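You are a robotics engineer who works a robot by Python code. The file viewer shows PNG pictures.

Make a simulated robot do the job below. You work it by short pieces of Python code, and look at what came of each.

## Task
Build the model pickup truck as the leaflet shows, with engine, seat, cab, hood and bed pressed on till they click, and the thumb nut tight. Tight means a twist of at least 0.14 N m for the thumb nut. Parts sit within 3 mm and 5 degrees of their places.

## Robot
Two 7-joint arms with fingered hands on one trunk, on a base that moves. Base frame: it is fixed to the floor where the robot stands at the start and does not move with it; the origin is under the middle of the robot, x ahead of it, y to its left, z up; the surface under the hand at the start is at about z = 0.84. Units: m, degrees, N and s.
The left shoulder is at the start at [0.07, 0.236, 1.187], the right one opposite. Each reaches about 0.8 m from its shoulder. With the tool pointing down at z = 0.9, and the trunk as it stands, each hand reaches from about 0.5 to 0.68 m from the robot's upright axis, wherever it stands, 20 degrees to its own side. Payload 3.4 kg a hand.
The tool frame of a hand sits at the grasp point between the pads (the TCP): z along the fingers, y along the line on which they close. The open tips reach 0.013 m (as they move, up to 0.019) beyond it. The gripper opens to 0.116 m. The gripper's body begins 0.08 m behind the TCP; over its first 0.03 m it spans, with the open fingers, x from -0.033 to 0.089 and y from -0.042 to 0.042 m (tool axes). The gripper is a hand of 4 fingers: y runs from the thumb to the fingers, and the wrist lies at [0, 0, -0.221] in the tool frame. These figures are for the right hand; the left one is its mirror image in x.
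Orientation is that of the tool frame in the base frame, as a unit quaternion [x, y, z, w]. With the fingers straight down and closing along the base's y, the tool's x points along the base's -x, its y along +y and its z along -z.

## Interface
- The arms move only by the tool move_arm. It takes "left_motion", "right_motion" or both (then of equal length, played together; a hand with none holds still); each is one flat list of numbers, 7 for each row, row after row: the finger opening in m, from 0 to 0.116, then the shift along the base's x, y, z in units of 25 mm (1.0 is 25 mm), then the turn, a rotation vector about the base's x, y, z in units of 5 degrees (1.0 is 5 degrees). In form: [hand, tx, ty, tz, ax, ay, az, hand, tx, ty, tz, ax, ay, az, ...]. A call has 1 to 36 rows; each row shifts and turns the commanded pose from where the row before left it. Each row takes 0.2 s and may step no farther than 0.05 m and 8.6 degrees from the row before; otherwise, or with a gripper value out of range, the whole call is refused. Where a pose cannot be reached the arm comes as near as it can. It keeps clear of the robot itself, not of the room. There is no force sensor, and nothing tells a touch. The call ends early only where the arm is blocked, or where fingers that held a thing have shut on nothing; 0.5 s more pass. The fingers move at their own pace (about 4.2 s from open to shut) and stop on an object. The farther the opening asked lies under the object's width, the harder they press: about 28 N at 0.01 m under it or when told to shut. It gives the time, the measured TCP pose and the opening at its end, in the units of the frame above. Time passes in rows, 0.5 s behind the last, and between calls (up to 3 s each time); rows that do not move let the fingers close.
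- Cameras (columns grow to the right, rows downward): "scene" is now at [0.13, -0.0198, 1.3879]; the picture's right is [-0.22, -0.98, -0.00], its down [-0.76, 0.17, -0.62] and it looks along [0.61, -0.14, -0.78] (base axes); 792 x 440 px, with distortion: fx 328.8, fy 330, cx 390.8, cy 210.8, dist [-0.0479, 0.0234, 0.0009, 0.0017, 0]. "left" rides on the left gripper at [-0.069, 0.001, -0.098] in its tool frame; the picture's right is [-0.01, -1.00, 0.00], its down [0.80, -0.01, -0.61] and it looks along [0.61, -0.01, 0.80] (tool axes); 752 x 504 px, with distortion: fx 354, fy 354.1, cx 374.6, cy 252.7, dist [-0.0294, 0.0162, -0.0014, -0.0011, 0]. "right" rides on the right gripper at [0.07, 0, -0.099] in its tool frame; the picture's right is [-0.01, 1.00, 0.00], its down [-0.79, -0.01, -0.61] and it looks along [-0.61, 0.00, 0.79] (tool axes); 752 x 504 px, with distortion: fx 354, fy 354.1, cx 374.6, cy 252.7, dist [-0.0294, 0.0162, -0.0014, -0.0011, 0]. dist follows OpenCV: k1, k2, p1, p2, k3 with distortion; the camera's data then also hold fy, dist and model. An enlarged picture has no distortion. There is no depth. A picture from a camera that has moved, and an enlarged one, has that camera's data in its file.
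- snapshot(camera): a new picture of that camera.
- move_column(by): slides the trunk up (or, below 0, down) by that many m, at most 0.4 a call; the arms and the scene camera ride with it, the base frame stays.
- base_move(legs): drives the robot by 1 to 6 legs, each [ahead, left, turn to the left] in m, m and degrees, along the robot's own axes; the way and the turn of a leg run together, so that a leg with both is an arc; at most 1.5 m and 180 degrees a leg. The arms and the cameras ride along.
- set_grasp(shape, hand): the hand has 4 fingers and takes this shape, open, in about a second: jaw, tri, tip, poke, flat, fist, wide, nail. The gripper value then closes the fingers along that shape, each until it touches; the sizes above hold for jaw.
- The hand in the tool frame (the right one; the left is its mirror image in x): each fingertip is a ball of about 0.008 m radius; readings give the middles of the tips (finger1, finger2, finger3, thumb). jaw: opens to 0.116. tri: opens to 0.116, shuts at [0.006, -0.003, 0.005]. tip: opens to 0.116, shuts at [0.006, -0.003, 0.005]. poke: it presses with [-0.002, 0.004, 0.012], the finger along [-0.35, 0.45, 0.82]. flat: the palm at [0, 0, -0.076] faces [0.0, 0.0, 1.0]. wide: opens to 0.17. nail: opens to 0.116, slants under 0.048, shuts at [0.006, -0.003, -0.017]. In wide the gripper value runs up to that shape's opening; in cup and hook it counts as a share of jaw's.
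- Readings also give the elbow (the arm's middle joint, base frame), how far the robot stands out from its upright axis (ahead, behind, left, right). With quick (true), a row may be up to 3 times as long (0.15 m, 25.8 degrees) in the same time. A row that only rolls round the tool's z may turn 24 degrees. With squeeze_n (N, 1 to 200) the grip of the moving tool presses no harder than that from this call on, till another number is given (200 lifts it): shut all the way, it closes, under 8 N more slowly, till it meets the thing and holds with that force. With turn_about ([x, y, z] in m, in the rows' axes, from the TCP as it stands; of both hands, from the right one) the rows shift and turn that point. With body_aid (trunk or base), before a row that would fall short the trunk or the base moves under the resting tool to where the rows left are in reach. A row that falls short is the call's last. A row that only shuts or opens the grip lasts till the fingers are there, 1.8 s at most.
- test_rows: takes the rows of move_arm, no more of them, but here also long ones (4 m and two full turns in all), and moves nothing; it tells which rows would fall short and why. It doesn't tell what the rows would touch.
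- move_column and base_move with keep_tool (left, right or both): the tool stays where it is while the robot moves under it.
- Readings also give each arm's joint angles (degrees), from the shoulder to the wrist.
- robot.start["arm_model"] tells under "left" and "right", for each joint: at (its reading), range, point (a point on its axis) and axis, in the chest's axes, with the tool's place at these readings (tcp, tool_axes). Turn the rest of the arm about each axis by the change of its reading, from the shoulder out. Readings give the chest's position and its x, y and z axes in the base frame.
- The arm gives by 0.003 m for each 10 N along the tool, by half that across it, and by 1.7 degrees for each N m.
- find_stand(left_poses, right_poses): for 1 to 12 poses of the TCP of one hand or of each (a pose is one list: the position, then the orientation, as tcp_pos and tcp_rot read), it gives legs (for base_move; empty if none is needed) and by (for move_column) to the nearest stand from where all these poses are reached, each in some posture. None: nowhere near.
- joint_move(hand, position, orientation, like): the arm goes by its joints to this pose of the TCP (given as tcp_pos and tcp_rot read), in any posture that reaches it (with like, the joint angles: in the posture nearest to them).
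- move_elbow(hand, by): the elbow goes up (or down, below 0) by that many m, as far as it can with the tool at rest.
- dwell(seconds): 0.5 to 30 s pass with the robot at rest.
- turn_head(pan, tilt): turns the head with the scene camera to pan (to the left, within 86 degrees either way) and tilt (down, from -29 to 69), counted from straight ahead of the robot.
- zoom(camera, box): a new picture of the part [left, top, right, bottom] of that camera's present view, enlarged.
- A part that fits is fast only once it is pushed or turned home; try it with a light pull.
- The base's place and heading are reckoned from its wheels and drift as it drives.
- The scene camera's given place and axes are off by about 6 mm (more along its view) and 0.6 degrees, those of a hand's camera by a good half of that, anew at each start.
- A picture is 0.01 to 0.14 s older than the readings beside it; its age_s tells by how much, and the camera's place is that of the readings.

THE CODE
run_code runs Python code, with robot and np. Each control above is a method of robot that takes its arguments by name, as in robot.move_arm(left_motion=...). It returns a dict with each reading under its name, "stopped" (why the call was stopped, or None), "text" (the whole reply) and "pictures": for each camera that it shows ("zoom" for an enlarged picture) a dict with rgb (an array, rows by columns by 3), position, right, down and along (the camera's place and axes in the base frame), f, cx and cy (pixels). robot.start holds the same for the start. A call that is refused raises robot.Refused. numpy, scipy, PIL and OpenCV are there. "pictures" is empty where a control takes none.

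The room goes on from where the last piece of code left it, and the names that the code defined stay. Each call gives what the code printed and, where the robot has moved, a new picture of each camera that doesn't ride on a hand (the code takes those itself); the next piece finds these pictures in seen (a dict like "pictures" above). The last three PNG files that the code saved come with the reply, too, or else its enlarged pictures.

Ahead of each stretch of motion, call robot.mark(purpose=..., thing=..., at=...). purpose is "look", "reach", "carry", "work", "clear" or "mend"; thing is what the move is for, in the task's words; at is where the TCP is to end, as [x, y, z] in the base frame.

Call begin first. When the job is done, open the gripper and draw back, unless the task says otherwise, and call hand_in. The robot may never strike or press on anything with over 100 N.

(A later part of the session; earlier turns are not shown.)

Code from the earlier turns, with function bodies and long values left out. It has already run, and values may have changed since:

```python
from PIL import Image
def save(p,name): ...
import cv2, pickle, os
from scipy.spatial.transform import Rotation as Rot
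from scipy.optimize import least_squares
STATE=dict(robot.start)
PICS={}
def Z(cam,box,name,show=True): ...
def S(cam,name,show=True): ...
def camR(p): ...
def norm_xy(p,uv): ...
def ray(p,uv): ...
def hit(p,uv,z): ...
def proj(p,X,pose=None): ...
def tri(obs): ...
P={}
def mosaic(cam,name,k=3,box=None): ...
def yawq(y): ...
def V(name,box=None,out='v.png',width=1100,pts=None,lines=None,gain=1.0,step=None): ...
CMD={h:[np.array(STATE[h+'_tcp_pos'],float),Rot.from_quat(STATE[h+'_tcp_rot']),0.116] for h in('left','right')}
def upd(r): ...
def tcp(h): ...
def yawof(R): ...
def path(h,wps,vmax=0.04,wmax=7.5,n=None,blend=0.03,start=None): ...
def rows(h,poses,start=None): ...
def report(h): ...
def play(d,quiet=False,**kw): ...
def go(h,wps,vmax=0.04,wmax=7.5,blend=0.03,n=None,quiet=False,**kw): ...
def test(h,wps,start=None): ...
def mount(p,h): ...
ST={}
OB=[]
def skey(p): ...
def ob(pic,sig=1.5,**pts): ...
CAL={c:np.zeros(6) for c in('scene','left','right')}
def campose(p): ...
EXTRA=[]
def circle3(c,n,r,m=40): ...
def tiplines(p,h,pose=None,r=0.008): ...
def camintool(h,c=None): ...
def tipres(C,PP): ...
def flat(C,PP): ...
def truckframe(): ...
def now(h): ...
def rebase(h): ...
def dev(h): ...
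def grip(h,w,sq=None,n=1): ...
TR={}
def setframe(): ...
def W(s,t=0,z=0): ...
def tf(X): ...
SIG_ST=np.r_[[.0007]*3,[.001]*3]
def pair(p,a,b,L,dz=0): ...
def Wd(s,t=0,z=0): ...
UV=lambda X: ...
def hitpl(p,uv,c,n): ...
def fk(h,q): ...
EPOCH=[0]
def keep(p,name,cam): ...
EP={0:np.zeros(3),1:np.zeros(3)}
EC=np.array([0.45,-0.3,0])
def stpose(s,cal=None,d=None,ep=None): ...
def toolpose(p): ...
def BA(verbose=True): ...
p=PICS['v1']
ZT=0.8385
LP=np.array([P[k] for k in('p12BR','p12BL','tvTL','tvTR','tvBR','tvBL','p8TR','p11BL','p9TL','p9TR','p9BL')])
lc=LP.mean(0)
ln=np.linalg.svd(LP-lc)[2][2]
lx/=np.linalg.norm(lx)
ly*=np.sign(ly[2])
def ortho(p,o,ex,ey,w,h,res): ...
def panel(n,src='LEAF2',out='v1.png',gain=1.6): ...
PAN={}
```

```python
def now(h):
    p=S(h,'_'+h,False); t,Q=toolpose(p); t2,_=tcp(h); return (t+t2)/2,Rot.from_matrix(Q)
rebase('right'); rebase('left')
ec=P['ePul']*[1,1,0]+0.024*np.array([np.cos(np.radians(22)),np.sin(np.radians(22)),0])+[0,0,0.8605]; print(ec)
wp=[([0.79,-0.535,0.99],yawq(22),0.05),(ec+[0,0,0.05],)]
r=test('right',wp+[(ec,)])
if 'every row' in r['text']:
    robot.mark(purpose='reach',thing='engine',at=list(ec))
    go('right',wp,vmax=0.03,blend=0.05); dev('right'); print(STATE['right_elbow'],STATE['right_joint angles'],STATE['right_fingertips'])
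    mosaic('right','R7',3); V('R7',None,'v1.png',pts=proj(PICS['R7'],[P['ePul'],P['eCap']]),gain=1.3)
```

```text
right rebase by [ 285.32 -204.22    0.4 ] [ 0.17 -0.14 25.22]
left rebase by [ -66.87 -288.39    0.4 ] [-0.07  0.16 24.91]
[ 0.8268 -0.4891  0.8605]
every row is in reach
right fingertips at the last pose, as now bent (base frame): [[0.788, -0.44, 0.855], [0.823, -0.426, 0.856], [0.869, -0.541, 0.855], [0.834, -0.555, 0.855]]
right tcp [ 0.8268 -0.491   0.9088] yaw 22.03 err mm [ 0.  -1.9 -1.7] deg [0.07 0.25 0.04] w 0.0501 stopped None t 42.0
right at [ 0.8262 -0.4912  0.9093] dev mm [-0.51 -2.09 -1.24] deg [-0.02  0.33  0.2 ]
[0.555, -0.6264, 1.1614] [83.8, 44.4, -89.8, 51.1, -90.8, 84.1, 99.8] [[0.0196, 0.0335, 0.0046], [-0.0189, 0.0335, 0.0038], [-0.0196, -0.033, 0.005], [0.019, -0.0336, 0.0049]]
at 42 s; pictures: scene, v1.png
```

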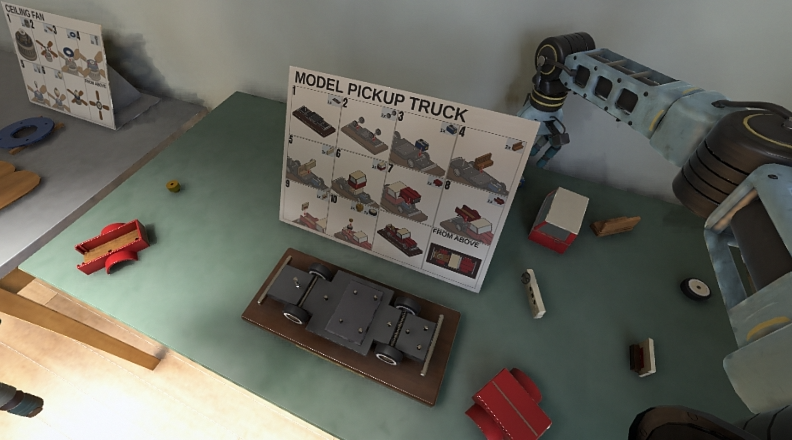

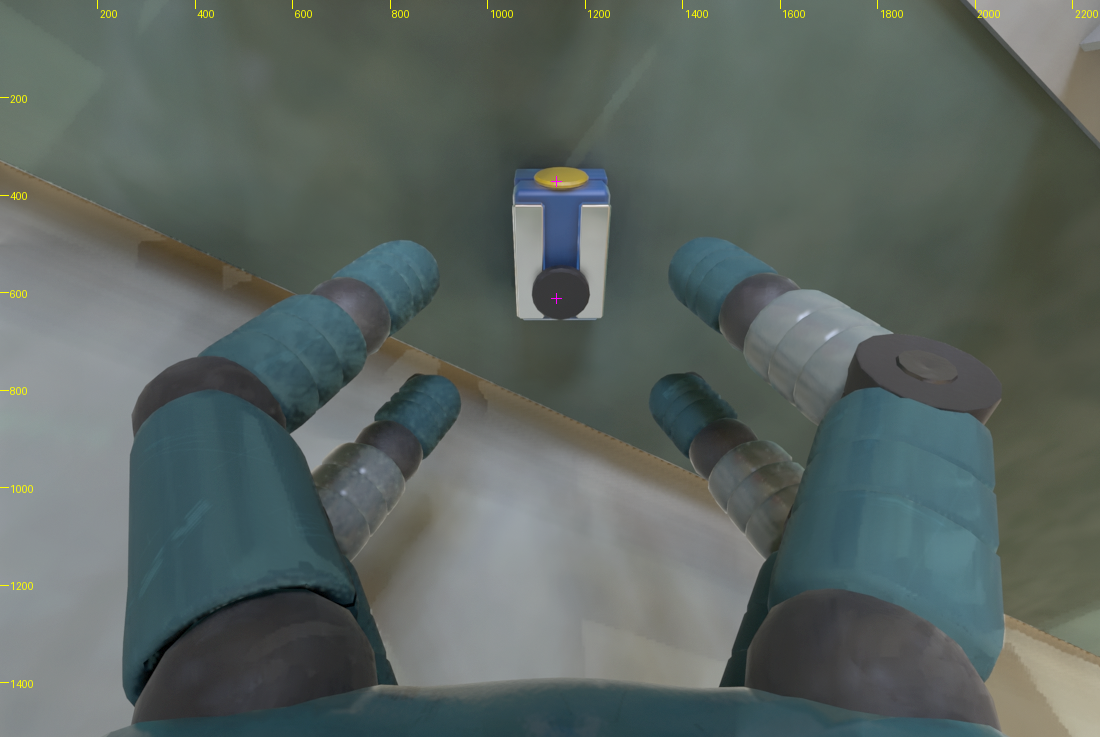

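```python
def intool(p,uv,x=None,z=None,y=None):
    if isinstance(p,str): p=PICS[p]
    o,R=camintool(p['cam']); n=norm_xy(p,uv)[0]; d=R@[n[0],n[1],1]
    i,v=(0,x) if x is not None else ((2,z) if z is not None else (1,y))
    return o+d*(v-o[i])/d[i]
for nm,uv,x in[('knuckle face',(925,365),.032),('dip',(757,308),.019),('tip',(707,272),.019),('dipL',(352,312),.019),('tipL',(402,274),.019)]: print(nm,intool('v1',uv,x=x))
V('R3',None,'vx.png'); os.remove('vx.png')
for nm,uv,x in[('knuckle face',(966,377),.032),('dip',(835,305),.019)]: print('w92',nm,intool('vx',uv,x=x))
V('R7',[980,310,1320,690],'v1.png',gain=1.3); Z('scene',[480,90,612,175],'z1'); V('R7',[1330,450,2100,1000],'v2.png',gain=1.3)
```

```text
knuckle face [ 0.032   0.0456 -0.0467]
dip [ 0.019   0.0395 -0.011 ]
tip [0.019  0.0336 0.0044]
dipL [ 0.019  -0.039  -0.0107]
tipL [ 0.019  -0.0328  0.0052]
w92 knuckle face [ 0.032   0.0491 -0.0491]
w92 dip [ 0.019   0.0548 -0.0102]
at 42 s; pictures: v1.png, z1.png, v2.png
```

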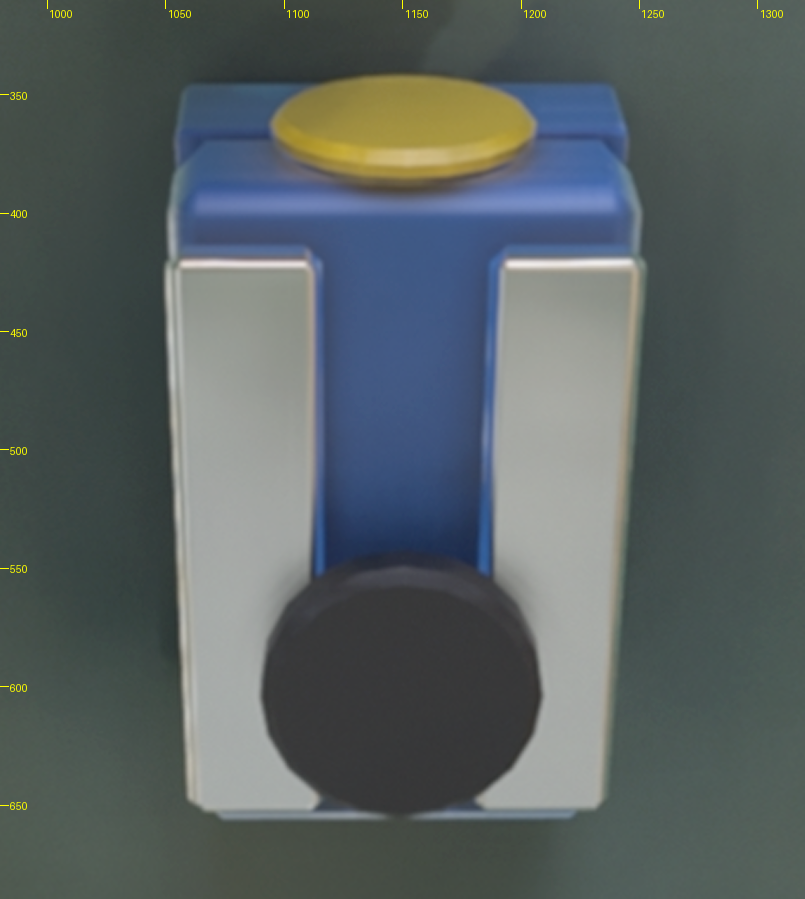

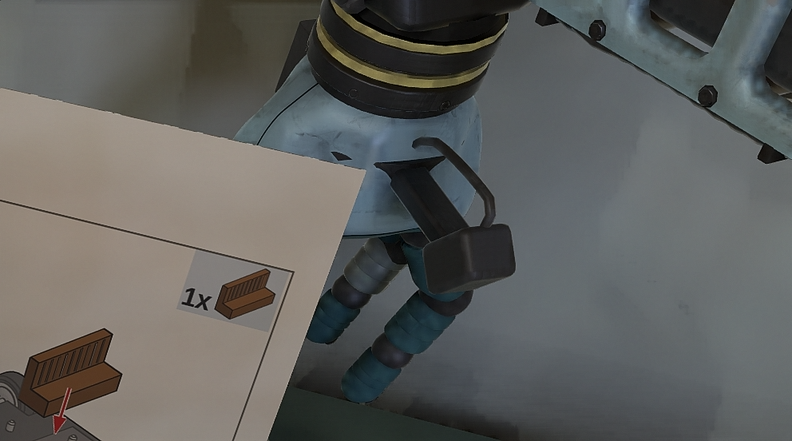

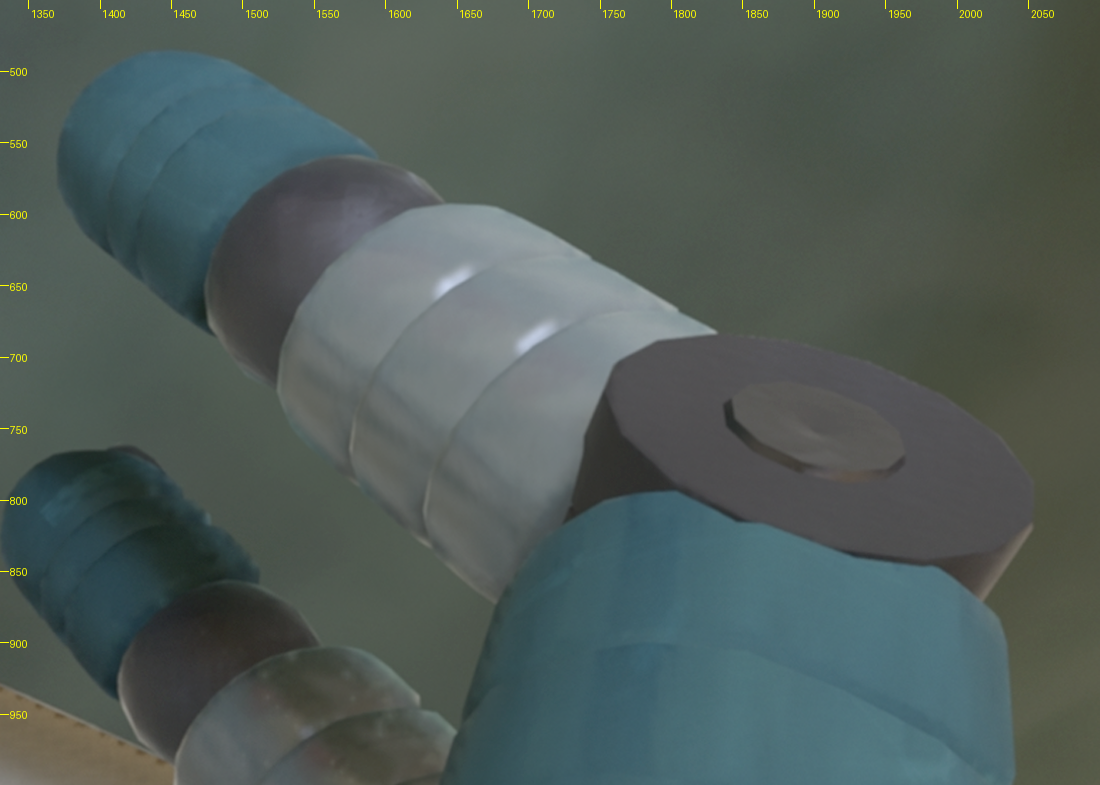

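```python
ob('v1',sig=2.5,ePul=(403,116),eCap=(402,692))
BA(); setframe()
p=PICS['v1']; t,Q=toolpose(p)
def rel(X): return np.round(Q.T@(X-t)*1e3,1)
print(P['ePul'],P['eCap'],rel(P['ePul']),rel(P['eCap']))
for nm,uv,z in[('fb',(186,86),.0005),('fb',(613,85),.0005),('tf',(190,212),.021),('tf',(620,212),.021),('tr',(222,818),.021),('tr',(575,818),.021),('vf',(180,266),.024),('vf',(637,264),.024),('vr',(203,810),.024),('vr',(595,809),.024)]: print(nm,rel(hit(p,uv,ZT+z)))
```

```text
chi2 182.81306667205178 n 344 {0: array([-3.58, -0.03,  0.26]), 1: array([0., 0., 0.])}
scene [-4.47 -5.34  4.43] [-0.102 -0.491 -0.063]
left [-0.97 -3.47 -8.81] [-0.118  0.046 -0.035]
right [-0.62 -1.69  0.22] [-0.013 -0.095  0.157]
right [ 0.2402 -0.446   1.1282] [-0.76 -0.18 -0.72] [-0.02  -0.038  0.044]
scene [ 0.2471 -0.3397  1.3881] [-0.6   0.06  0.16] [0.022 0.003 0.003]
right [ 0.5296 -0.6799  1.1301] [ 0.01  0.27 -0.84] [-0.009  0.038 -0.003]
right [ 0.7617 -0.5173  1.0088] [ 0.59 -0.33  0.15] [-0.006 -0.012 -0.003]
{'o': array([ 0.4517, -0.1328,  0.8871]), 'yaw': np.float64(-99.56945156338841)}
[ 0.8028 -0.4979  0.8526] [ 0.8325 -0.4861  0.8657] [23.8  3.  57.4] [-8.1  2.7 44.2]
fb [ 21.8 -10.8  71. ]
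fb [21.5 16.9 71. ]
tf [20.5 -9.7 50.5]
tf [20.2 15.6 50.5]
tr [-21.2  -9.5  50.3]
tr [-21.5  14.8  50.3]
vf [ 18.4 -10.2  47.5]
vf [18.2 16.5 47.5]
vr [-18.7 -10.6  47.3]
vr [-19.   15.8  47.3]
at 42 s; pictures: none, as the robot has not moved
```

```python
def Rz(a): return Rot.from_euler('z',a,degrees=True)
dxy=Q@np.array([-0.3,2.8,55])/1000; dxy[2]=0
c0=CMD['right'][0].copy(); R1_=yawq(yawof(CMD['right'][1])-0.65)
go('right',[(c0+dxy+[0,0,-.02],R1_),(c0+dxy+[0,0,-.0505],)],vmax=0.015); dev('right')
mosaic('right','R8',4,[260,130,490,340]); V('R8',None,'v1.png',gain=1.3)
p=PICS['v1']; t,Q=toolpose(p); print(rel(P['ePul']),rel(P['eCap']),proj(p,P['ePul']),proj(p,P['eCap']))
```

```text
right tcp [ 0.827  -0.4888  0.8582] yaw 21.32 err mm [ 1.3 -2.4 -1.8] deg [ 0.    0.   -0.03] w 0.0501 stopped None t 43.5
right at [ 0.8267 -0.4883  0.8582] dev mm [ 1.01 -1.94 -1.75] deg [-0.1  -0.03  0.04]
[25.6 -0.8  5.7] [-6.4 -0.6 -7.4] [491.1718 153.5017] [498.6871 608.9115]
at 43 s; pictures: scene, v1.png
```

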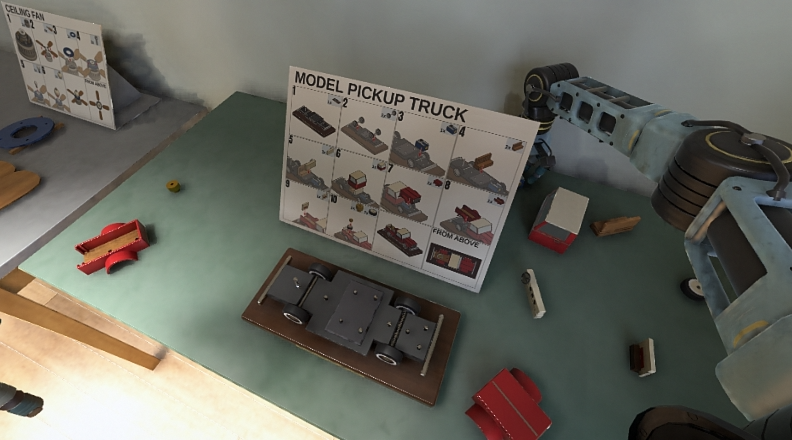

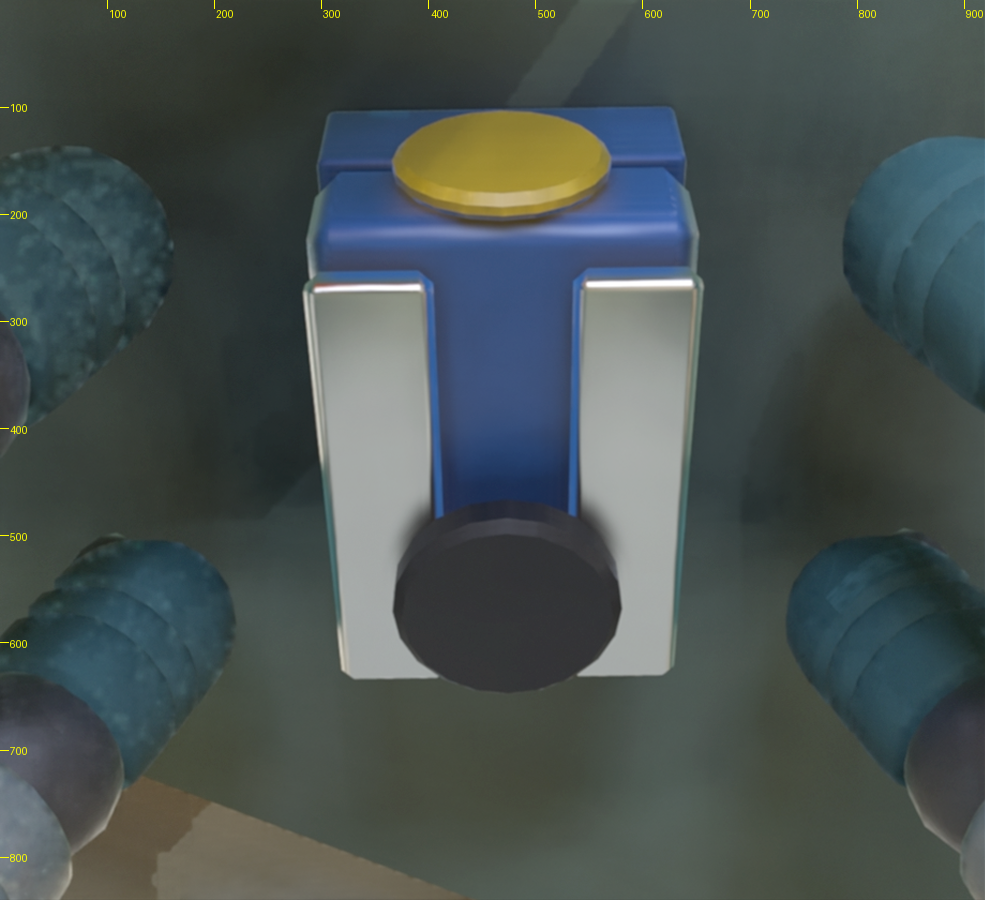

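```python
ob('v1',sig=1.5,ePul=(501,158),eCap=(507,603))
BA(); setframe()
t,Q=toolpose(p); print(rel(P['ePul']),rel(P['eCap']),P['ePul'],P['eCap'],t)
for nm,uv,z in[('fb',(329,112),.0005),('fb',(674,106),.0005),('vf',(314,293),.024),('vf',(693,288),.024),('vr',(353,678),.024),('vr',(666,674),.024)]: print(nm,rel(hit(p,uv,ZT+z)))
```

```text
chi2 187.96469576131574 n 348 {0: array([-3.75,  0.21,  0.27]), 1: array([0., 0., 0.])}
scene [-4.42 -5.49  4.47] [-0.123 -0.508 -0.062]
left [-0.95 -3.49 -8.81] [-0.112  0.039 -0.046]
right [-0.67 -1.58  0.22] [ 0.012 -0.078  0.165]
scene [ 0.2471 -0.3397  1.3881] [-0.67  0.18  0.13] [0.027 0.005 0.011]
right [ 0.5296 -0.6799  1.1301] [-0.01  0.33 -0.92] [-0.01   0.041 -0.002]
right [ 0.7617 -0.5173  1.0088] [ 0.86 -0.   -0.18] [-0.001 -0.014 -0.003]
right [ 0.7614 -0.5128  0.957 ] [-0.18 -0.51  0.75] [-0.004 -0.005 -0.001]
{'o': array([ 0.4515, -0.1326,  0.887 ]), 'yaw': np.float64(-99.5528368047493)}
[24.7 -0.1  7. ] [-7.3  0.  -5.8] [ 0.8033 -0.4975  0.8521] [ 0.833  -0.4857  0.8649] [ 0.8262 -0.4884  0.859 ]
fb [ 23.  -13.9  20.1]
fb [23.1 13.9 20. ]
vf [ 19.3 -13.3  -3.4]
vf [19.4 13.2 -3.5]
vr [-17.4 -13.1  -3.4]
vr [-17.2  13.4  -3.5]
at 43 s; pictures: none, as the robot has not moved
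```

```python
dxy=Q@np.array([0.9,0,0])/1000
play({'right':[(CMD['right'][0]+dxy,CMD['right'][1],0.014)]},quiet=True,squeeze_n=25)
grip('right',0.014,25,n=3)
mosaic('right','R9',4,[260,130,490,340]); V('R9',None,'v1.png',gain=1.3)
```

```text
right tcp [ 0.827  -0.4883  0.8593] yaw 21.32 err mm [ 2.2 -1.6 -0.7] deg [ 0.02 -0.11 -0.03] w 0.0265 stopped None t 45.4
[[0.0201, 0.019, 0.0041], [-0.0192, 0.0192, 0.0036], [-0.0191, -0.0179, 0.0042], [0.0194, -0.0172, 0.0031]]
at 45 s; pictures: scene, v1.png
```

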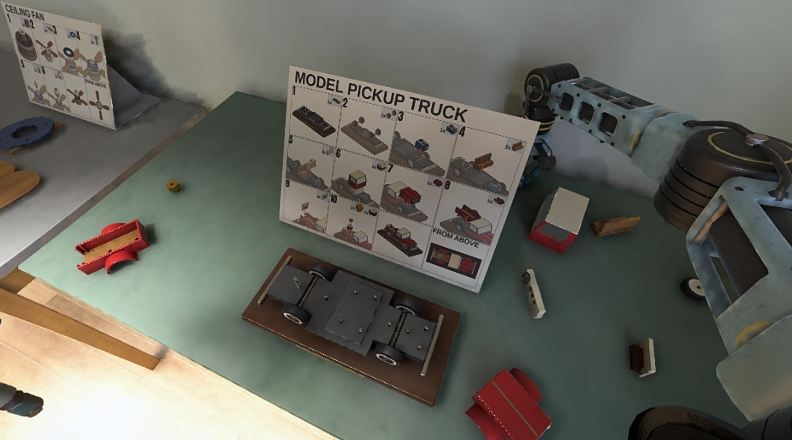

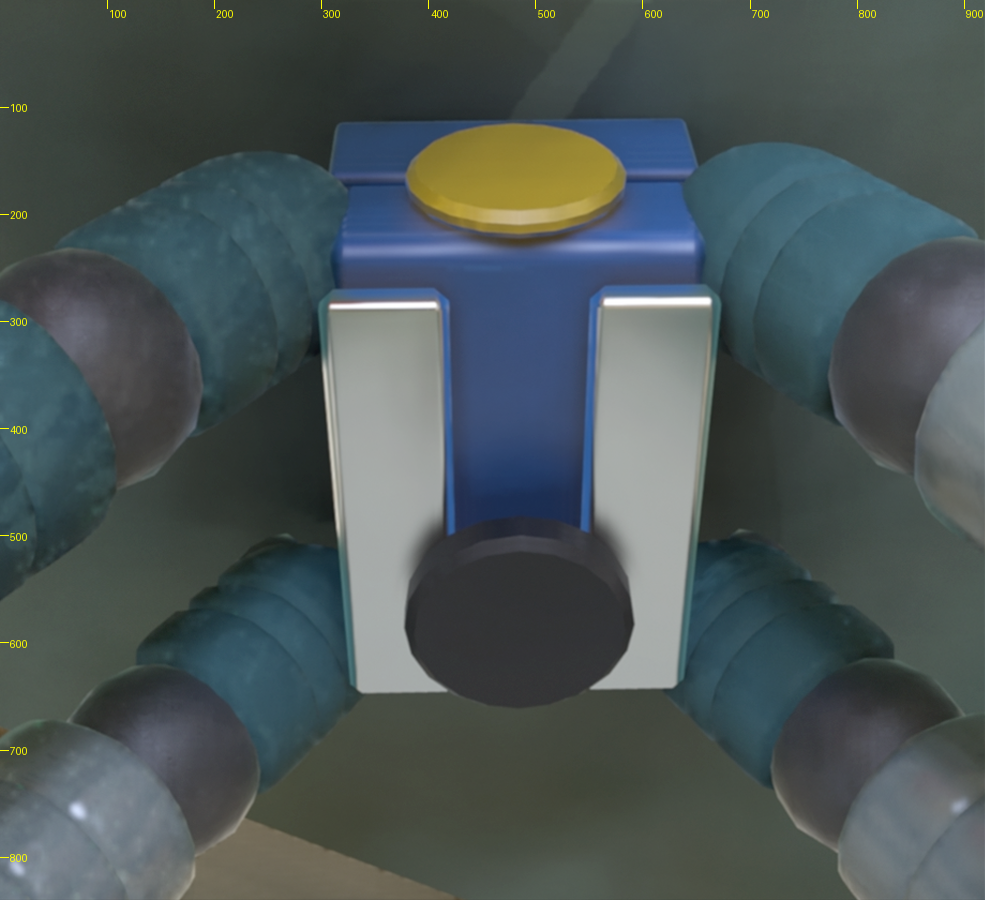

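```python
def B(u,v,z): return Rz(-9.85).apply([u,v,z])
tgt=W(174.6,0,20.5)
robot.mark(purpose='carry',thing='engine',at=list(tgt))
r=upd(robot.move_column(by=0.15)); print(r['stopped'],r['chest position'],r['right_gripper_width'])
rebase('right'); rebase('left')
Rt=yawq(TR['yaw']+180)
wp=[(B(0.80,-0.47,0.99),yawq(35)),(B(0.60,-0.46,0.97),yawq(62)),(B(0.52,-0.33,0.96),Rt),(tgt+[0,0,0.045],),(tgt+[0,0,0.018],)]
ps=path('right',wp,vmax=0.035,blend=0.05); print(robot.test_rows(right_motion=rows('right',ps))['text'])
```

```text
None [0.127, -0.3788, 1.3354] 0.0265
right rebase by [  1.9   -1.74 148.11] [-0.13 -0.07 -0.03]
left rebase by [  2.1   -1.65 148.82] [-0.   -0.03  0.1 ]
every row is in reach
right fingertips at the last pose, as now bent (base frame): [[0.4, -0.32, 0.923], [0.407, -0.283, 0.923], [0.443, -0.289, 0.922], [0.437, -0.327, 0.923]]
at 48 s; pictures: scene
```

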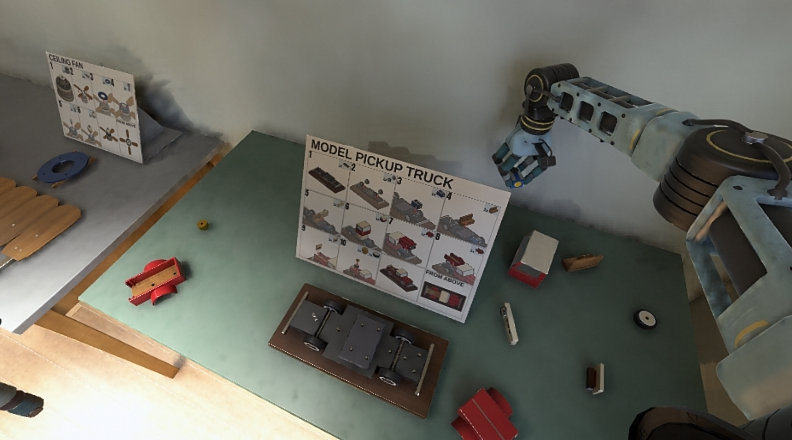

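```python
play({'right':ps}); dev('right'); print(STATE['right_joint angles'],STATE['right_elbow'])
mosaic('right','R10',4,[230,80,530,470]); p=PICS['R10']
V('R10',[100,50,1100,900],'v1.png',gain=1.3); V('R10',[100,850,1100,1560],'v2.png',gain=1.3)
PEG=['stud','bed','seatN','seatF','dashN','dashF','engR','engF','hoodN','hoodF','plNR','plNF','plFR','plFF']
def where(*vs,names=PEG):
    for v in vs:
        p=PICS[v]; h,w=p['rgb'].shape[:2]
        print(v,{k:tuple(int(a) for a in proj(p,P[k])) for k in names if 0<proj(p,P[k])[0]<w and 0<proj(p,P[k])[1]<h})
where('v1','v2'); Z('scene',[330,320,462,400],'z1')
```

```text
right tcp [ 0.4232 -0.3036  0.9274] yaw 80.51 err mm [0.7 1.1 1.9] deg [0.19 0.31 0.06] w 0.0265 stopped None t 53.4
right at [ 0.4228 -0.3042  0.9276] dev mm [0.3  0.49 2.06] deg [0.06 0.26 0.1 ]
[62.7, 32.0, -101.2, 118.5, -123.1, 79.6, 126.6] [0.5343, -0.5836, 1.22]
v1 {'dashN': (765, 862), 'dashF': (274, 867), 'engR': (516, 569), 'engF': (514, 295), 'hoodN': (694, 22), 'hoodF': (331, 27), 'plNF': (887, 754), 'plFF': (144, 753)}
v2 {'stud': (546, 703), 'bed': (542, 355), 'seatN': (740, 189), 'seatF': (341, 193), 'dashN': (795, 15), 'dashF': (284, 21), 'plNR': (862, 223), 'plFR': (219, 232)}
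at 53 s; pictures: scene, v1.png, v2.png, z1.png
```

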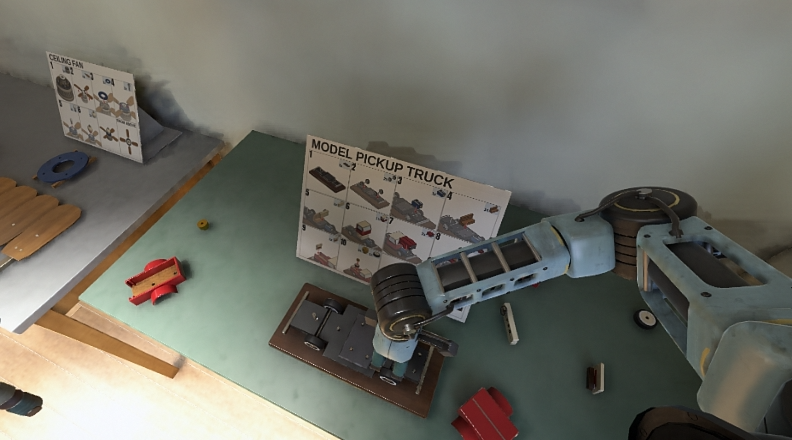

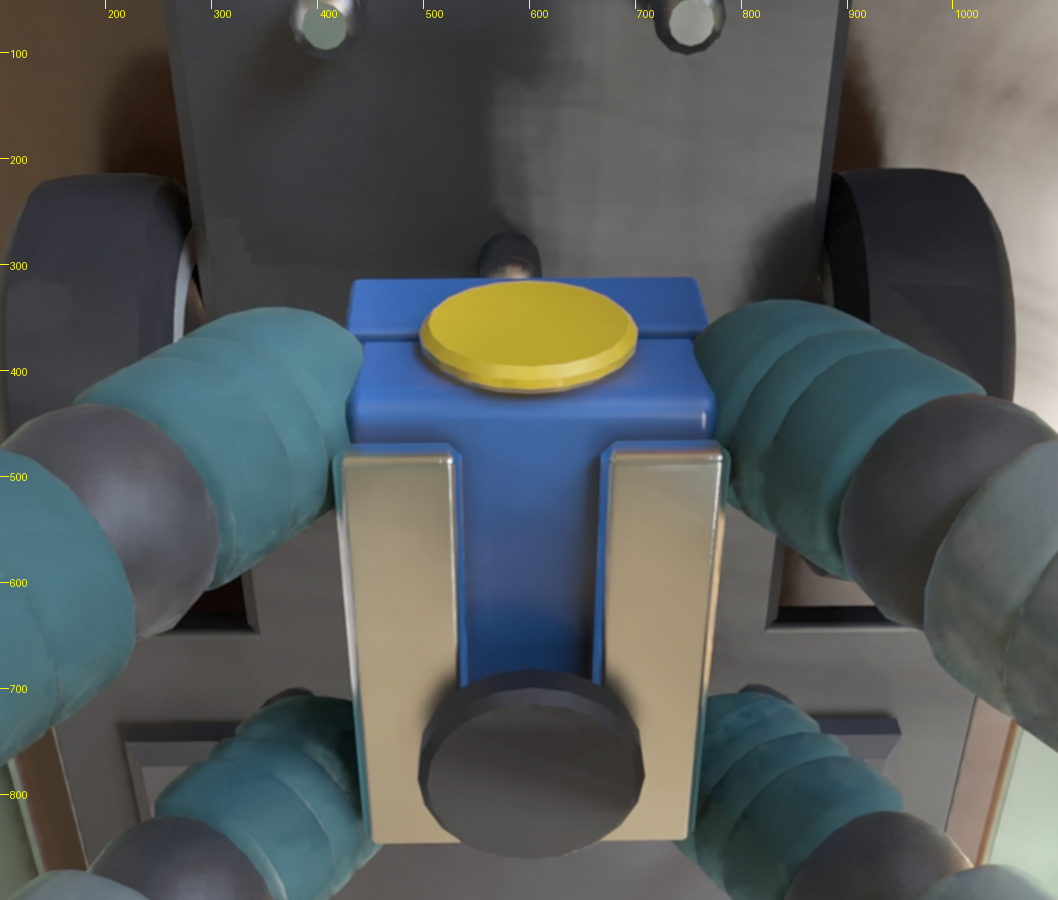

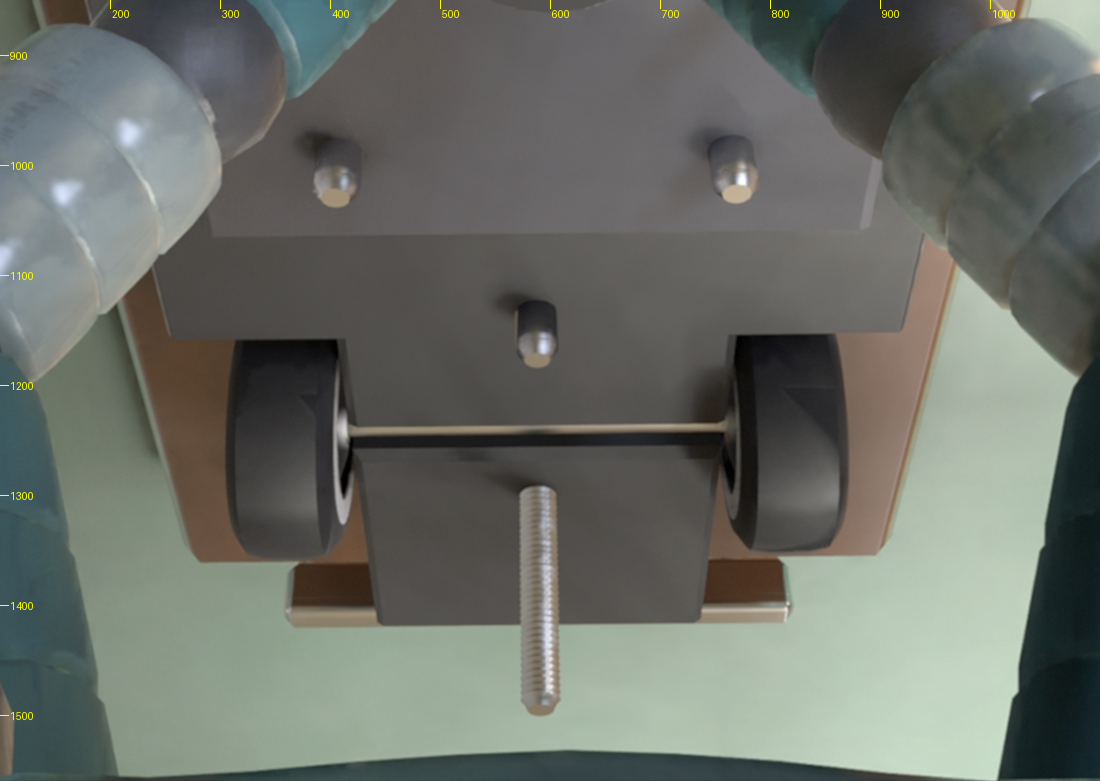

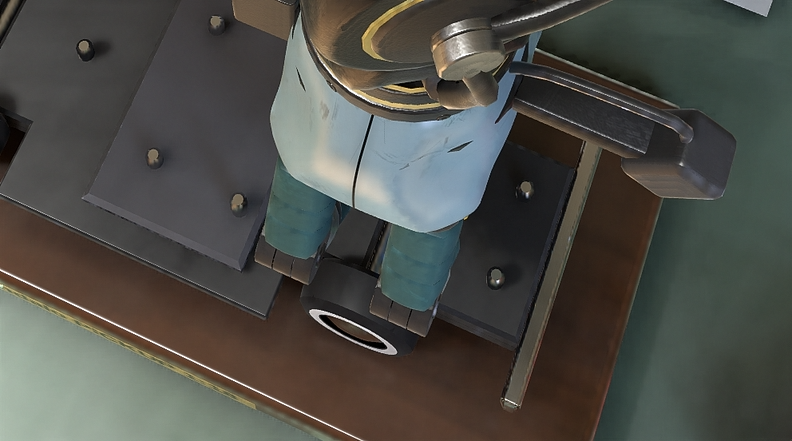

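```python
def fixcam(pic,sp=1.0):
    p=PICS[pic]; k=skey(p); s=ST[k]; o_=[o for o in OB if o[1]==k and o[0] in P]
    X=np.array([P[o[0]] for o in o_]); xy=np.array([o[2:5] for o in o_])
    def f(d):
        o,R=stpose(s,d=d); c=(X-o)@R; return np.r_[((c[:,:2]/c[:,2:]-xy[:,:2])/xy[:,2:]).ravel(),d/SIG_ST/sp]
    r=least_squares(f,s['d'],x_scale=1e-3); s['d']=r.x
    print('cam fix',np.round(r.x[:3]*1e3,2),np.round(np.degrees(r.x[3:]),2),'max res',np.abs(r.fun[:-6]).max().round(1), 'tool',tf(toolpose(p)[0]) if p['cam']!='scene' else '')
def fitpart(obs,x0,tilt=1.0,zprior=None,frame=None):
    """obs: (pic, model mm, uv); pose in truck frame: s,t,z mm, roll,pitch,yaw deg"""
    Wf=W if frame is None else frame
    def f(x):
        R=Rot.from_euler('xyz',x[3:],degrees=True); r=[]
        for pic,m,uv in obs: r+=list((proj(PICS[pic],Wf(*(R.apply(m)+x[:3])))-uv)/1.5)
        r+=list(x[3:5]/tilt)
        if zprior is not None: r.append((x[2]-zprior[0])/zprior[1])
        return np.array(r)
    r=least_squares(f,np.array(x0,float)); sd=np.sqrt(np.diag(np.linalg.inv(r.jac.T@r.jac)))
    print('part',np.round(r.x,2),'+-',np.round(sd,2),'res px',np.round(r.fun[:2*len(obs)]*1.5,1)); return r.x
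# engine model from the picture before closing
V('R8',None,'vx.png'); os.remove('vx.png'); p=PICS['vx']; t,Q=toolpose(p)
pts=[hit(p,uv,ZT+z) for uv,z in[((329,112),.0005),((674,106),.0005),((314,293),.024),((693,288),.024),((353,678),.024),((666,674),.024)]]+[P['ePul'],P['eCap']]
c=np.mean(pts[2:6],0); c[2]=ZT; d=pts[2]+pts[3]-pts[4]-pts[5]; ya=np.degrees(np.arctan2(d[1],d[0])); EM=Rz(-ya).apply(np.array(pts)-c)*1e3; print(EM.round(2))
ob('v1',sig=1,hoodF=(324,26),hoodN=(692,22)); ob('v2',sig=1,seatF=(335,198),seatN=(736,194),bed=(537,361),stud=(541,709),plNR=(860,230),plFR=(213,236))
fixcam('v1')
x=fitpart([('v1',m,uv) for m,uv in zip(EM,[(355,281),(695,277),(344,463),(719,459),(376,842),(686,839),(529,329),(531,772)])],[174,0,20,0,0,0])
```

```text
[[ 22.01  13.89   0.5 ]
 [ 21.99 -13.94   0.5 ]
 [ 18.39  13.23  24.  ]
 [ 18.29 -13.23  24.  ]
 [-18.33  13.23  24.  ]
 [-18.35 -13.23  24.  ]
 [ 23.63   0.05  13.55]
 [ -8.35   0.08  26.37]]
cam fix [-0.38  0.39 -1.03] [-0.   -0.02  0.09] max res 1.0 tool [174.4  -0.5  39.7]
part [174.75  -1.2   20.11   0.28   0.04  -0.07] +- [0.16 0.1  0.2  0.26 0.24 0.16] res px [-0.6  0.5  1.3  0.6 -0.1  0.1  0.6  0.6 -0.1  0.7  0.  -0.2 -1.  -0.6 -0.1 -1.7]
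at 53 s; pictures: none, as the robot has not moved
```

```python
c0=CMD['right'][0].copy()
go('right',[(c0+Wd(-.15,1.2,-6),),(c0+Wd(-.15,1.2,-17.1),)],vmax=0.006); dev('right')
def engview(n):
    mosaic('right',n,4,[230,80,530,470])
    V(n,[100,50,1100,900],'v1.png',gain=1.3); V(n,[100,850,1100,1560],'v2.png',gain=1.3); where('v1','v2')
engview('R11')
```

```text
right tcp [ 0.4236 -0.3045  0.9109] yaw 80.59 err mm [-0.2  0.3  2.5] deg [0.19 0.31 0.15] w 0.0265 stopped None t 54.8
right at [ 0.4234 -0.3049  0.9102] dev mm [-0.32 -0.14  1.79] deg [0.11 0.28 0.25]
v1 {'engR': (527, 678), 'engF': (528, 389), 'hoodN': (734, 93), 'hoodF': (322, 96), 'plNF': (928, 866), 'plFF': (120, 864)}
v2 {'bed': (548, 475), 'seatN': (763, 315), 'seatF': (332, 319), 'dashN': (828, 146), 'dashF': (270, 151), 'plNR': (892, 342), 'plNF': (964, 20), 'plFR': (202, 350), 'plFF': (125, 17)}
at 55 s; pictures: scene, v1.png, v2.png
```

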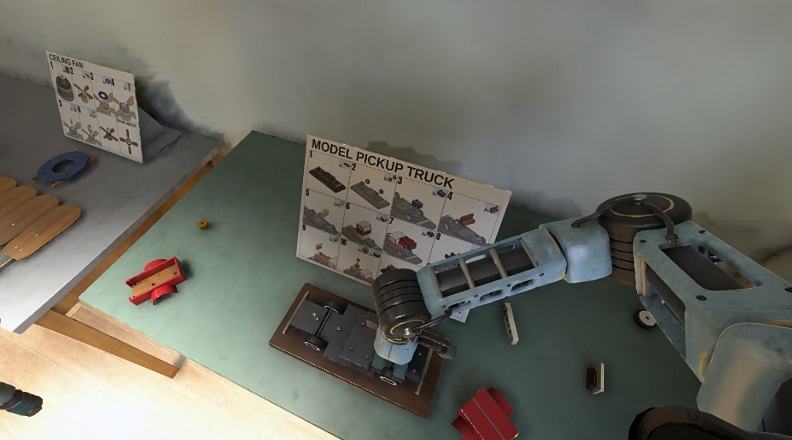

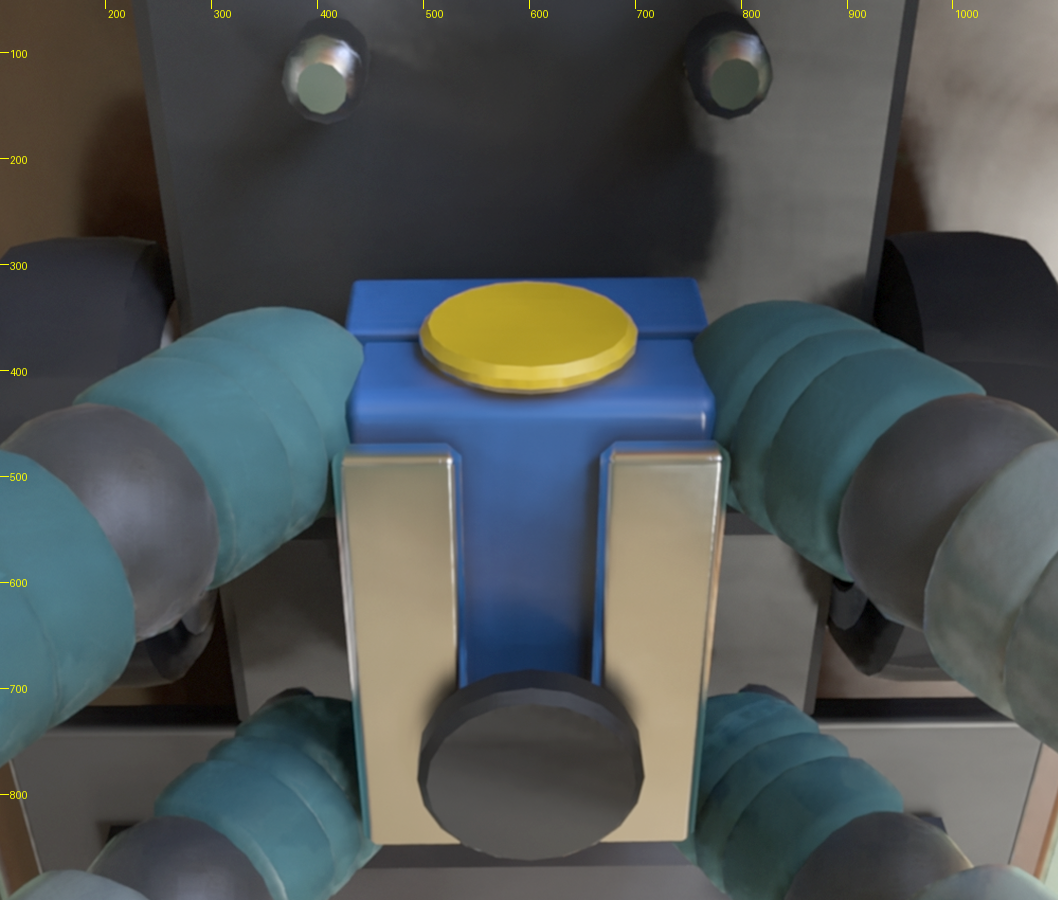

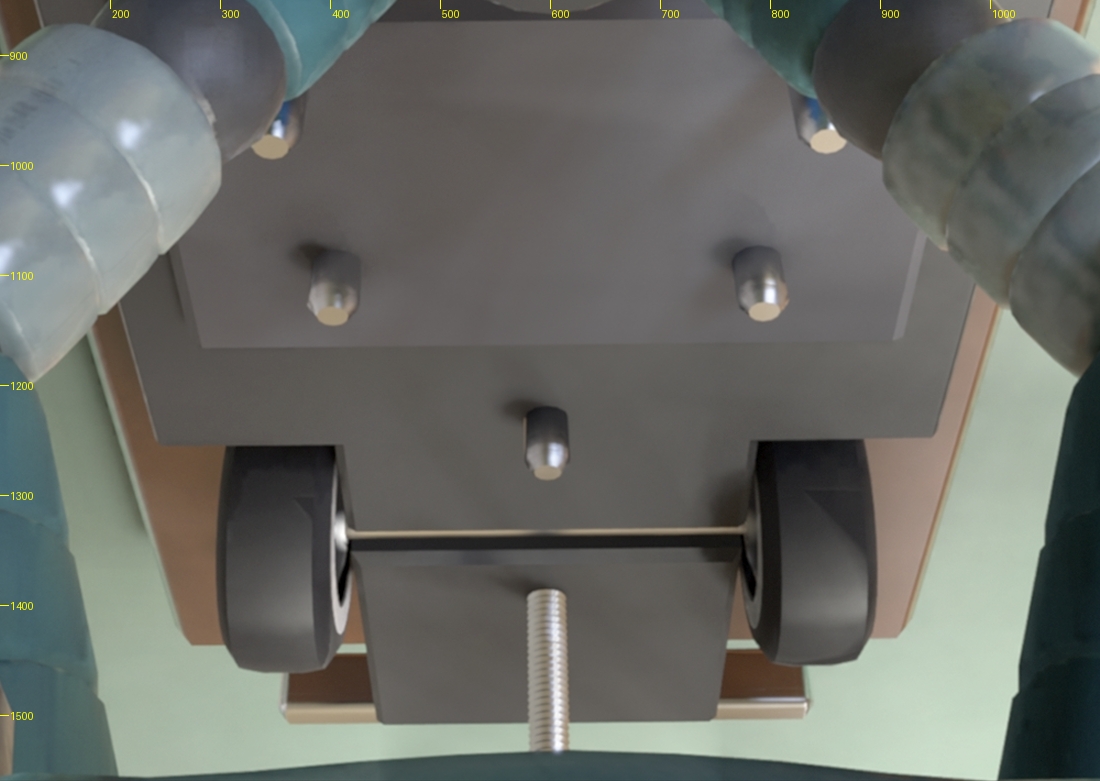

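```python
def toparent(v,uv,parent):
    return proj(PICS[parent],ray(PICS[v],uv)[0]+0.1*ray(PICS[v],uv)[1])
def track(a,b,uv,guess=None,r=30,sr=60):
    A=PICS[a]['rgb'];Bm=PICS[b]['rgb']; uv=np.array(uv,float); g=uv if guess is None else np.array(guess,float)
    T=cv2.getRectSubPix(A,(2*r+1,2*r+1),tuple(map(float,uv))); I=cv2.getRectSubPix(Bm,(2*(r+sr)+1,2*(r+sr)+1),tuple(map(float,g)))
    m=cv2.matchTemplate(I,T,cv2.TM_CCOEFF_NORMED); i,j=np.unravel_index(m.argmax(),m.shape); di=dj=0
    if 0<i<m.shape[0]-1 and 0<j<m.shape[1]-1:
        di=0.5*(m[i-1,j]-m[i+1,j])/(m[i-1,j]-2*m[i,j]+m[i+1,j]); dj=0.5*(m[i,j-1]-m[i,j+1])/(m[i,j-1]-2*m[i,j]+m[i,j+1])
    return g+[j+dj-sr,i+di-sr],m[i,j]
REF={}
def setref(name,cam,k,box,part,x):
    p=PICS[name]; kk=skey(p)
    REF.update(name=name,cam=cam,k=k,box=box,x=x,world={o[0]:np.array([o[2]*p['f']+p['cx'],o[3]*p['f']+p['cy']]) for o in OB if o[1]==kk},part=[(m,toparent(v,uv,name)) for v,m,uv in part])
def recheck(name,show=True):
    p=mosaic(REF['cam'],name,REF['k'],REF['box']); pts=[]; lost=[]
    for n,uv in REF['world'].items():
        q,sc=track(REF['name'],name,uv,proj(p,P[n]),r=22,sr=30)
        if sc>0.8: ob(name,sig=1,**{n:q}); pts.append(q)
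        else: lost.append(n)
    fixcam(name); obs=[]; sh=[]
    for m,uv in REF['part']:
        q,sc=track(REF['name'],name,uv,r=REF.get('r',40),sr=70)
        if sc>0.8: obs.append((name,m,q)); pts.append(q); sh.append(q-uv)
    print('lost',lost,'shift in hand px',np.round(sh,1).tolist())
    x=fitpart(obs,REF['x'])
    if show: V(name,None,'v1.png',pts=pts,gain=1.3)
    return x
ob('v1',sig=1,hoodF=(322,89),hoodN=(735,84)); ob('v2',sig=1,seatF=(332,316),seatN=(764,312),bed=(548,473),dashF=(271,147),dashN=(827,141),plNR=(893,340),plFR=(203,348))
fixcam('v1')
po=[('v1',m,uv) for m,uv in zip(EM,[(355,281),(695,277),(344,463),(719,459),(376,843),(686,840),(529,330),(531,773)])]
x=fitpart(po,[174,0,3,0,0,0]); setref('R11','right',4,[230,80,530,470],po[:6],x)
robot.mark(purpose='work',thing='engine',at=list(W(174.6,0,19.5)))
c1=CMD['right'][0].copy(); z1=x[2]
go('right',[(c1+Wd(0,0,-z1-7),)],vmax=0.003); dev('right')
recheck('R12')
```

```text
cam fix [0.09 0.58 0.13] [-0.02  0.   -0.  ] max res 1.4 tool [174.5   0.8  22.6]
part [174.85   0.15   3.14   0.24   0.14  -0.01] +- [0.16 0.1  0.2  0.26 0.23 0.16] res px [-0.7  0.9  1.4  0.9 -0.3  0.3  0.8  0.9 -0.3  0.6  0.2 -0.3 -1.  -1.3 -0.1 -2. ]
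right tcp [ 0.4235 -0.3055  0.9058] yaw 80.67 err mm [-0.3 -0.7  7.5] deg [0.42 0.21 0.22] w 0.0263 stopped None t 56.0
right at [ 0.4227 -0.3058  0.9063] dev mm [-1.03 -0.97  8.06] deg [0.39 0.22 0.11]
cam fix [ 1.27  1.62 -2.04] [-0.03 -0.    0.11] max res 1.3 tool [174.2   0.5  17.7]
lost ['dashN'] shift in hand px [[-0.2, 1.6], [-3.6, 4.0], [-1.6, 5.7], [-3.6, 4.1], [-1.0, 5.7]]
part [174.58  -0.24  -0.99  -0.46   0.25  -0.04] +- [0.23 0.13 0.27 0.32 0.28 0.19] res px [-0.4  0.5 -0.5 -0.5  0.8  0.4  0.5 -0.3 -0.3 -0.2]
at 56 s; pictures: scene, v1.png
```

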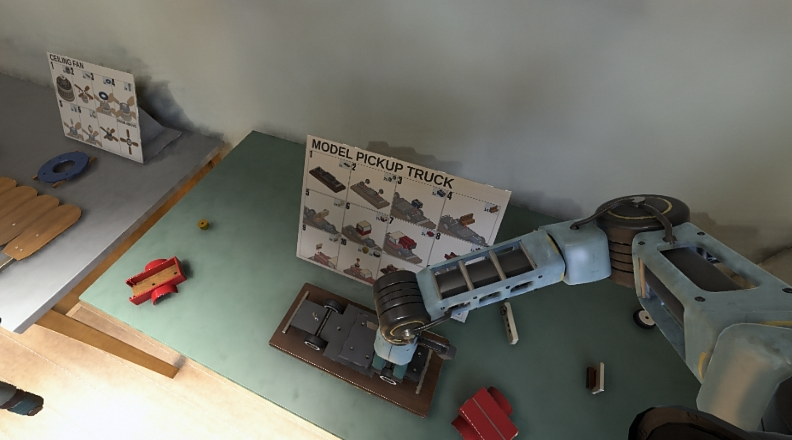

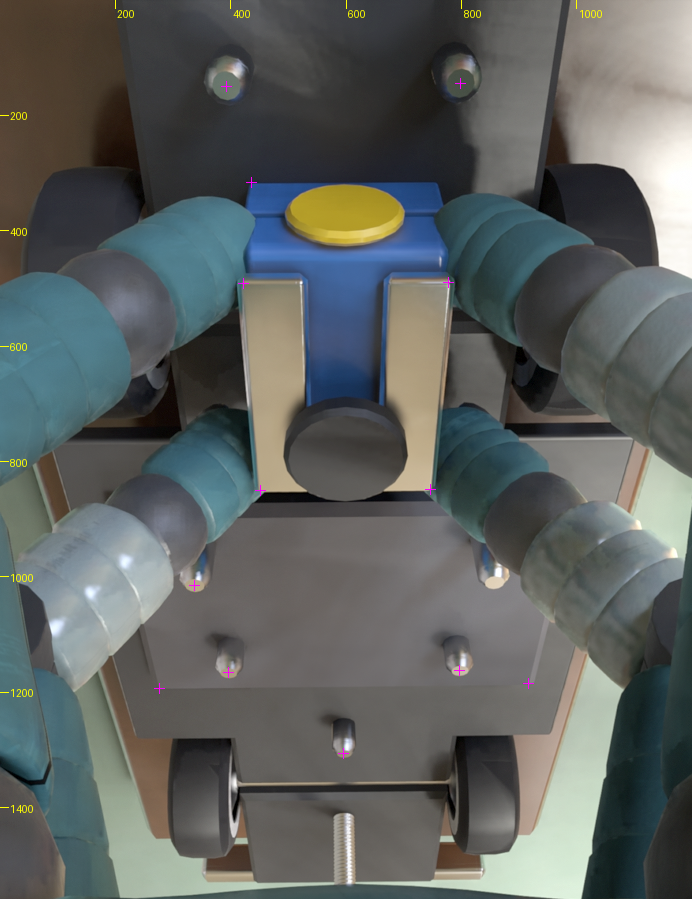

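```python
go('right',[(CMD['right'][0]+[0,0,0.0077],)],vmax=0.004); dev('right')
recheck('R13')
```

```text
right tcp [ 0.4236 -0.3046  0.9057] yaw 80.43 err mm [-0.2  0.2 -0.3] deg [ 0.28  0.38 -0.01] w 0.0263 stopped None t 57.0
right at [ 0.423  -0.305   0.9062] dev mm [-0.79 -0.25  0.29] deg [0.12 0.24 0.17]
cam fix [ 0.8   0.96 -1.22] [-0.01  0.    0.04] max res 0.9 tool [174.3   0.5  18.6]
lost ['dashN'] shift in hand px [[-0.9, 0.2], [-2.4, -0.3], [-2.9, 0.4], [-2.0, 0.1], [-1.9, 0.9]]
part [174.53  -0.14  -0.94  -0.17   0.3    0.01] +- [0.23 0.13 0.27 0.32 0.28 0.19] res px [-0.1  0.5 -0.6 -0.4  0.6  0.5 -0.1 -0.1  0.1 -0.5]
at 57 s; pictures: scene, v1.png
```

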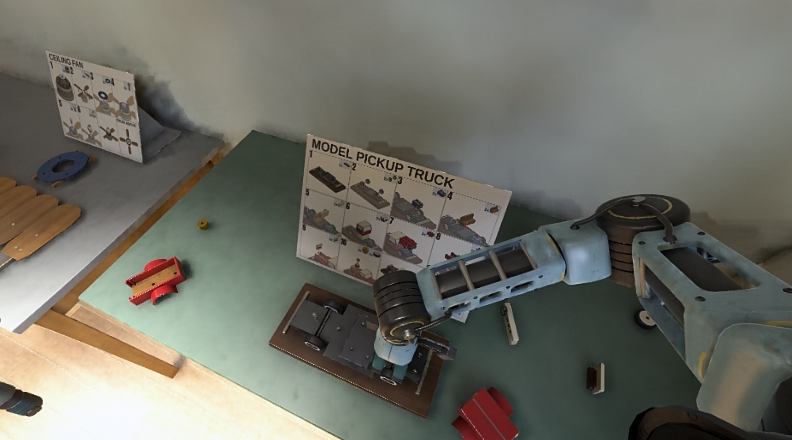

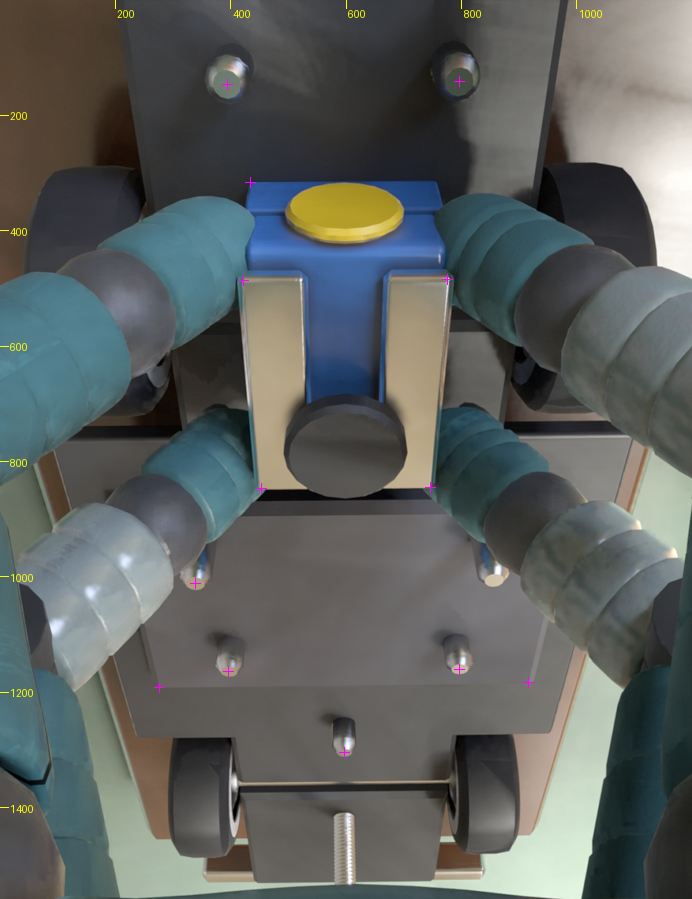

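```python
go('right',[(CMD['right'][0]+[0,0,0.001],)],vmax=0.004); dev('right')
recheck('R14',False)
mosaic('scene','S7',6,[495,220,680,410]); V('S7',None,'v1.png',gain=1.4); V('R6',[900,800,1400,1050],'v2.png',gain=1.6); PAN[5]=panel(5,'LEAF',out='v3.png')
```

```text
right tcp [ 0.4236 -0.3046  0.9058] yaw 80.43 err mm [-0.2  0.2 -1.2] deg [ 0.28  0.38 -0.01] w 0.0263 stopped None t 57.4
right at [ 0.423  -0.305   0.9063] dev mm [-0.78 -0.25 -0.66] deg [0.12 0.24 0.16]
cam fix [ 0.75  0.97 -1.17] [-0.02 -0.01  0.04] max res 0.8 tool [174.3   0.5  18.6]
lost ['dashN'] shift in hand px [[-1.0, 0.2], [-2.4, -0.6], [-3.2, 0.0], [-2.0, -0.3], [-2.0, 0.5]]
part [174.5   -0.14  -0.98  -0.15   0.32   0.02] +- [0.23 0.13 0.27 0.32 0.28 0.19] res px [-0.   0.5 -0.6 -0.3  0.7  0.4 -0.1 -0.1  0.1 -0.5]
at 57 s; pictures: scene, v1.png, v2.png, v3.png
```

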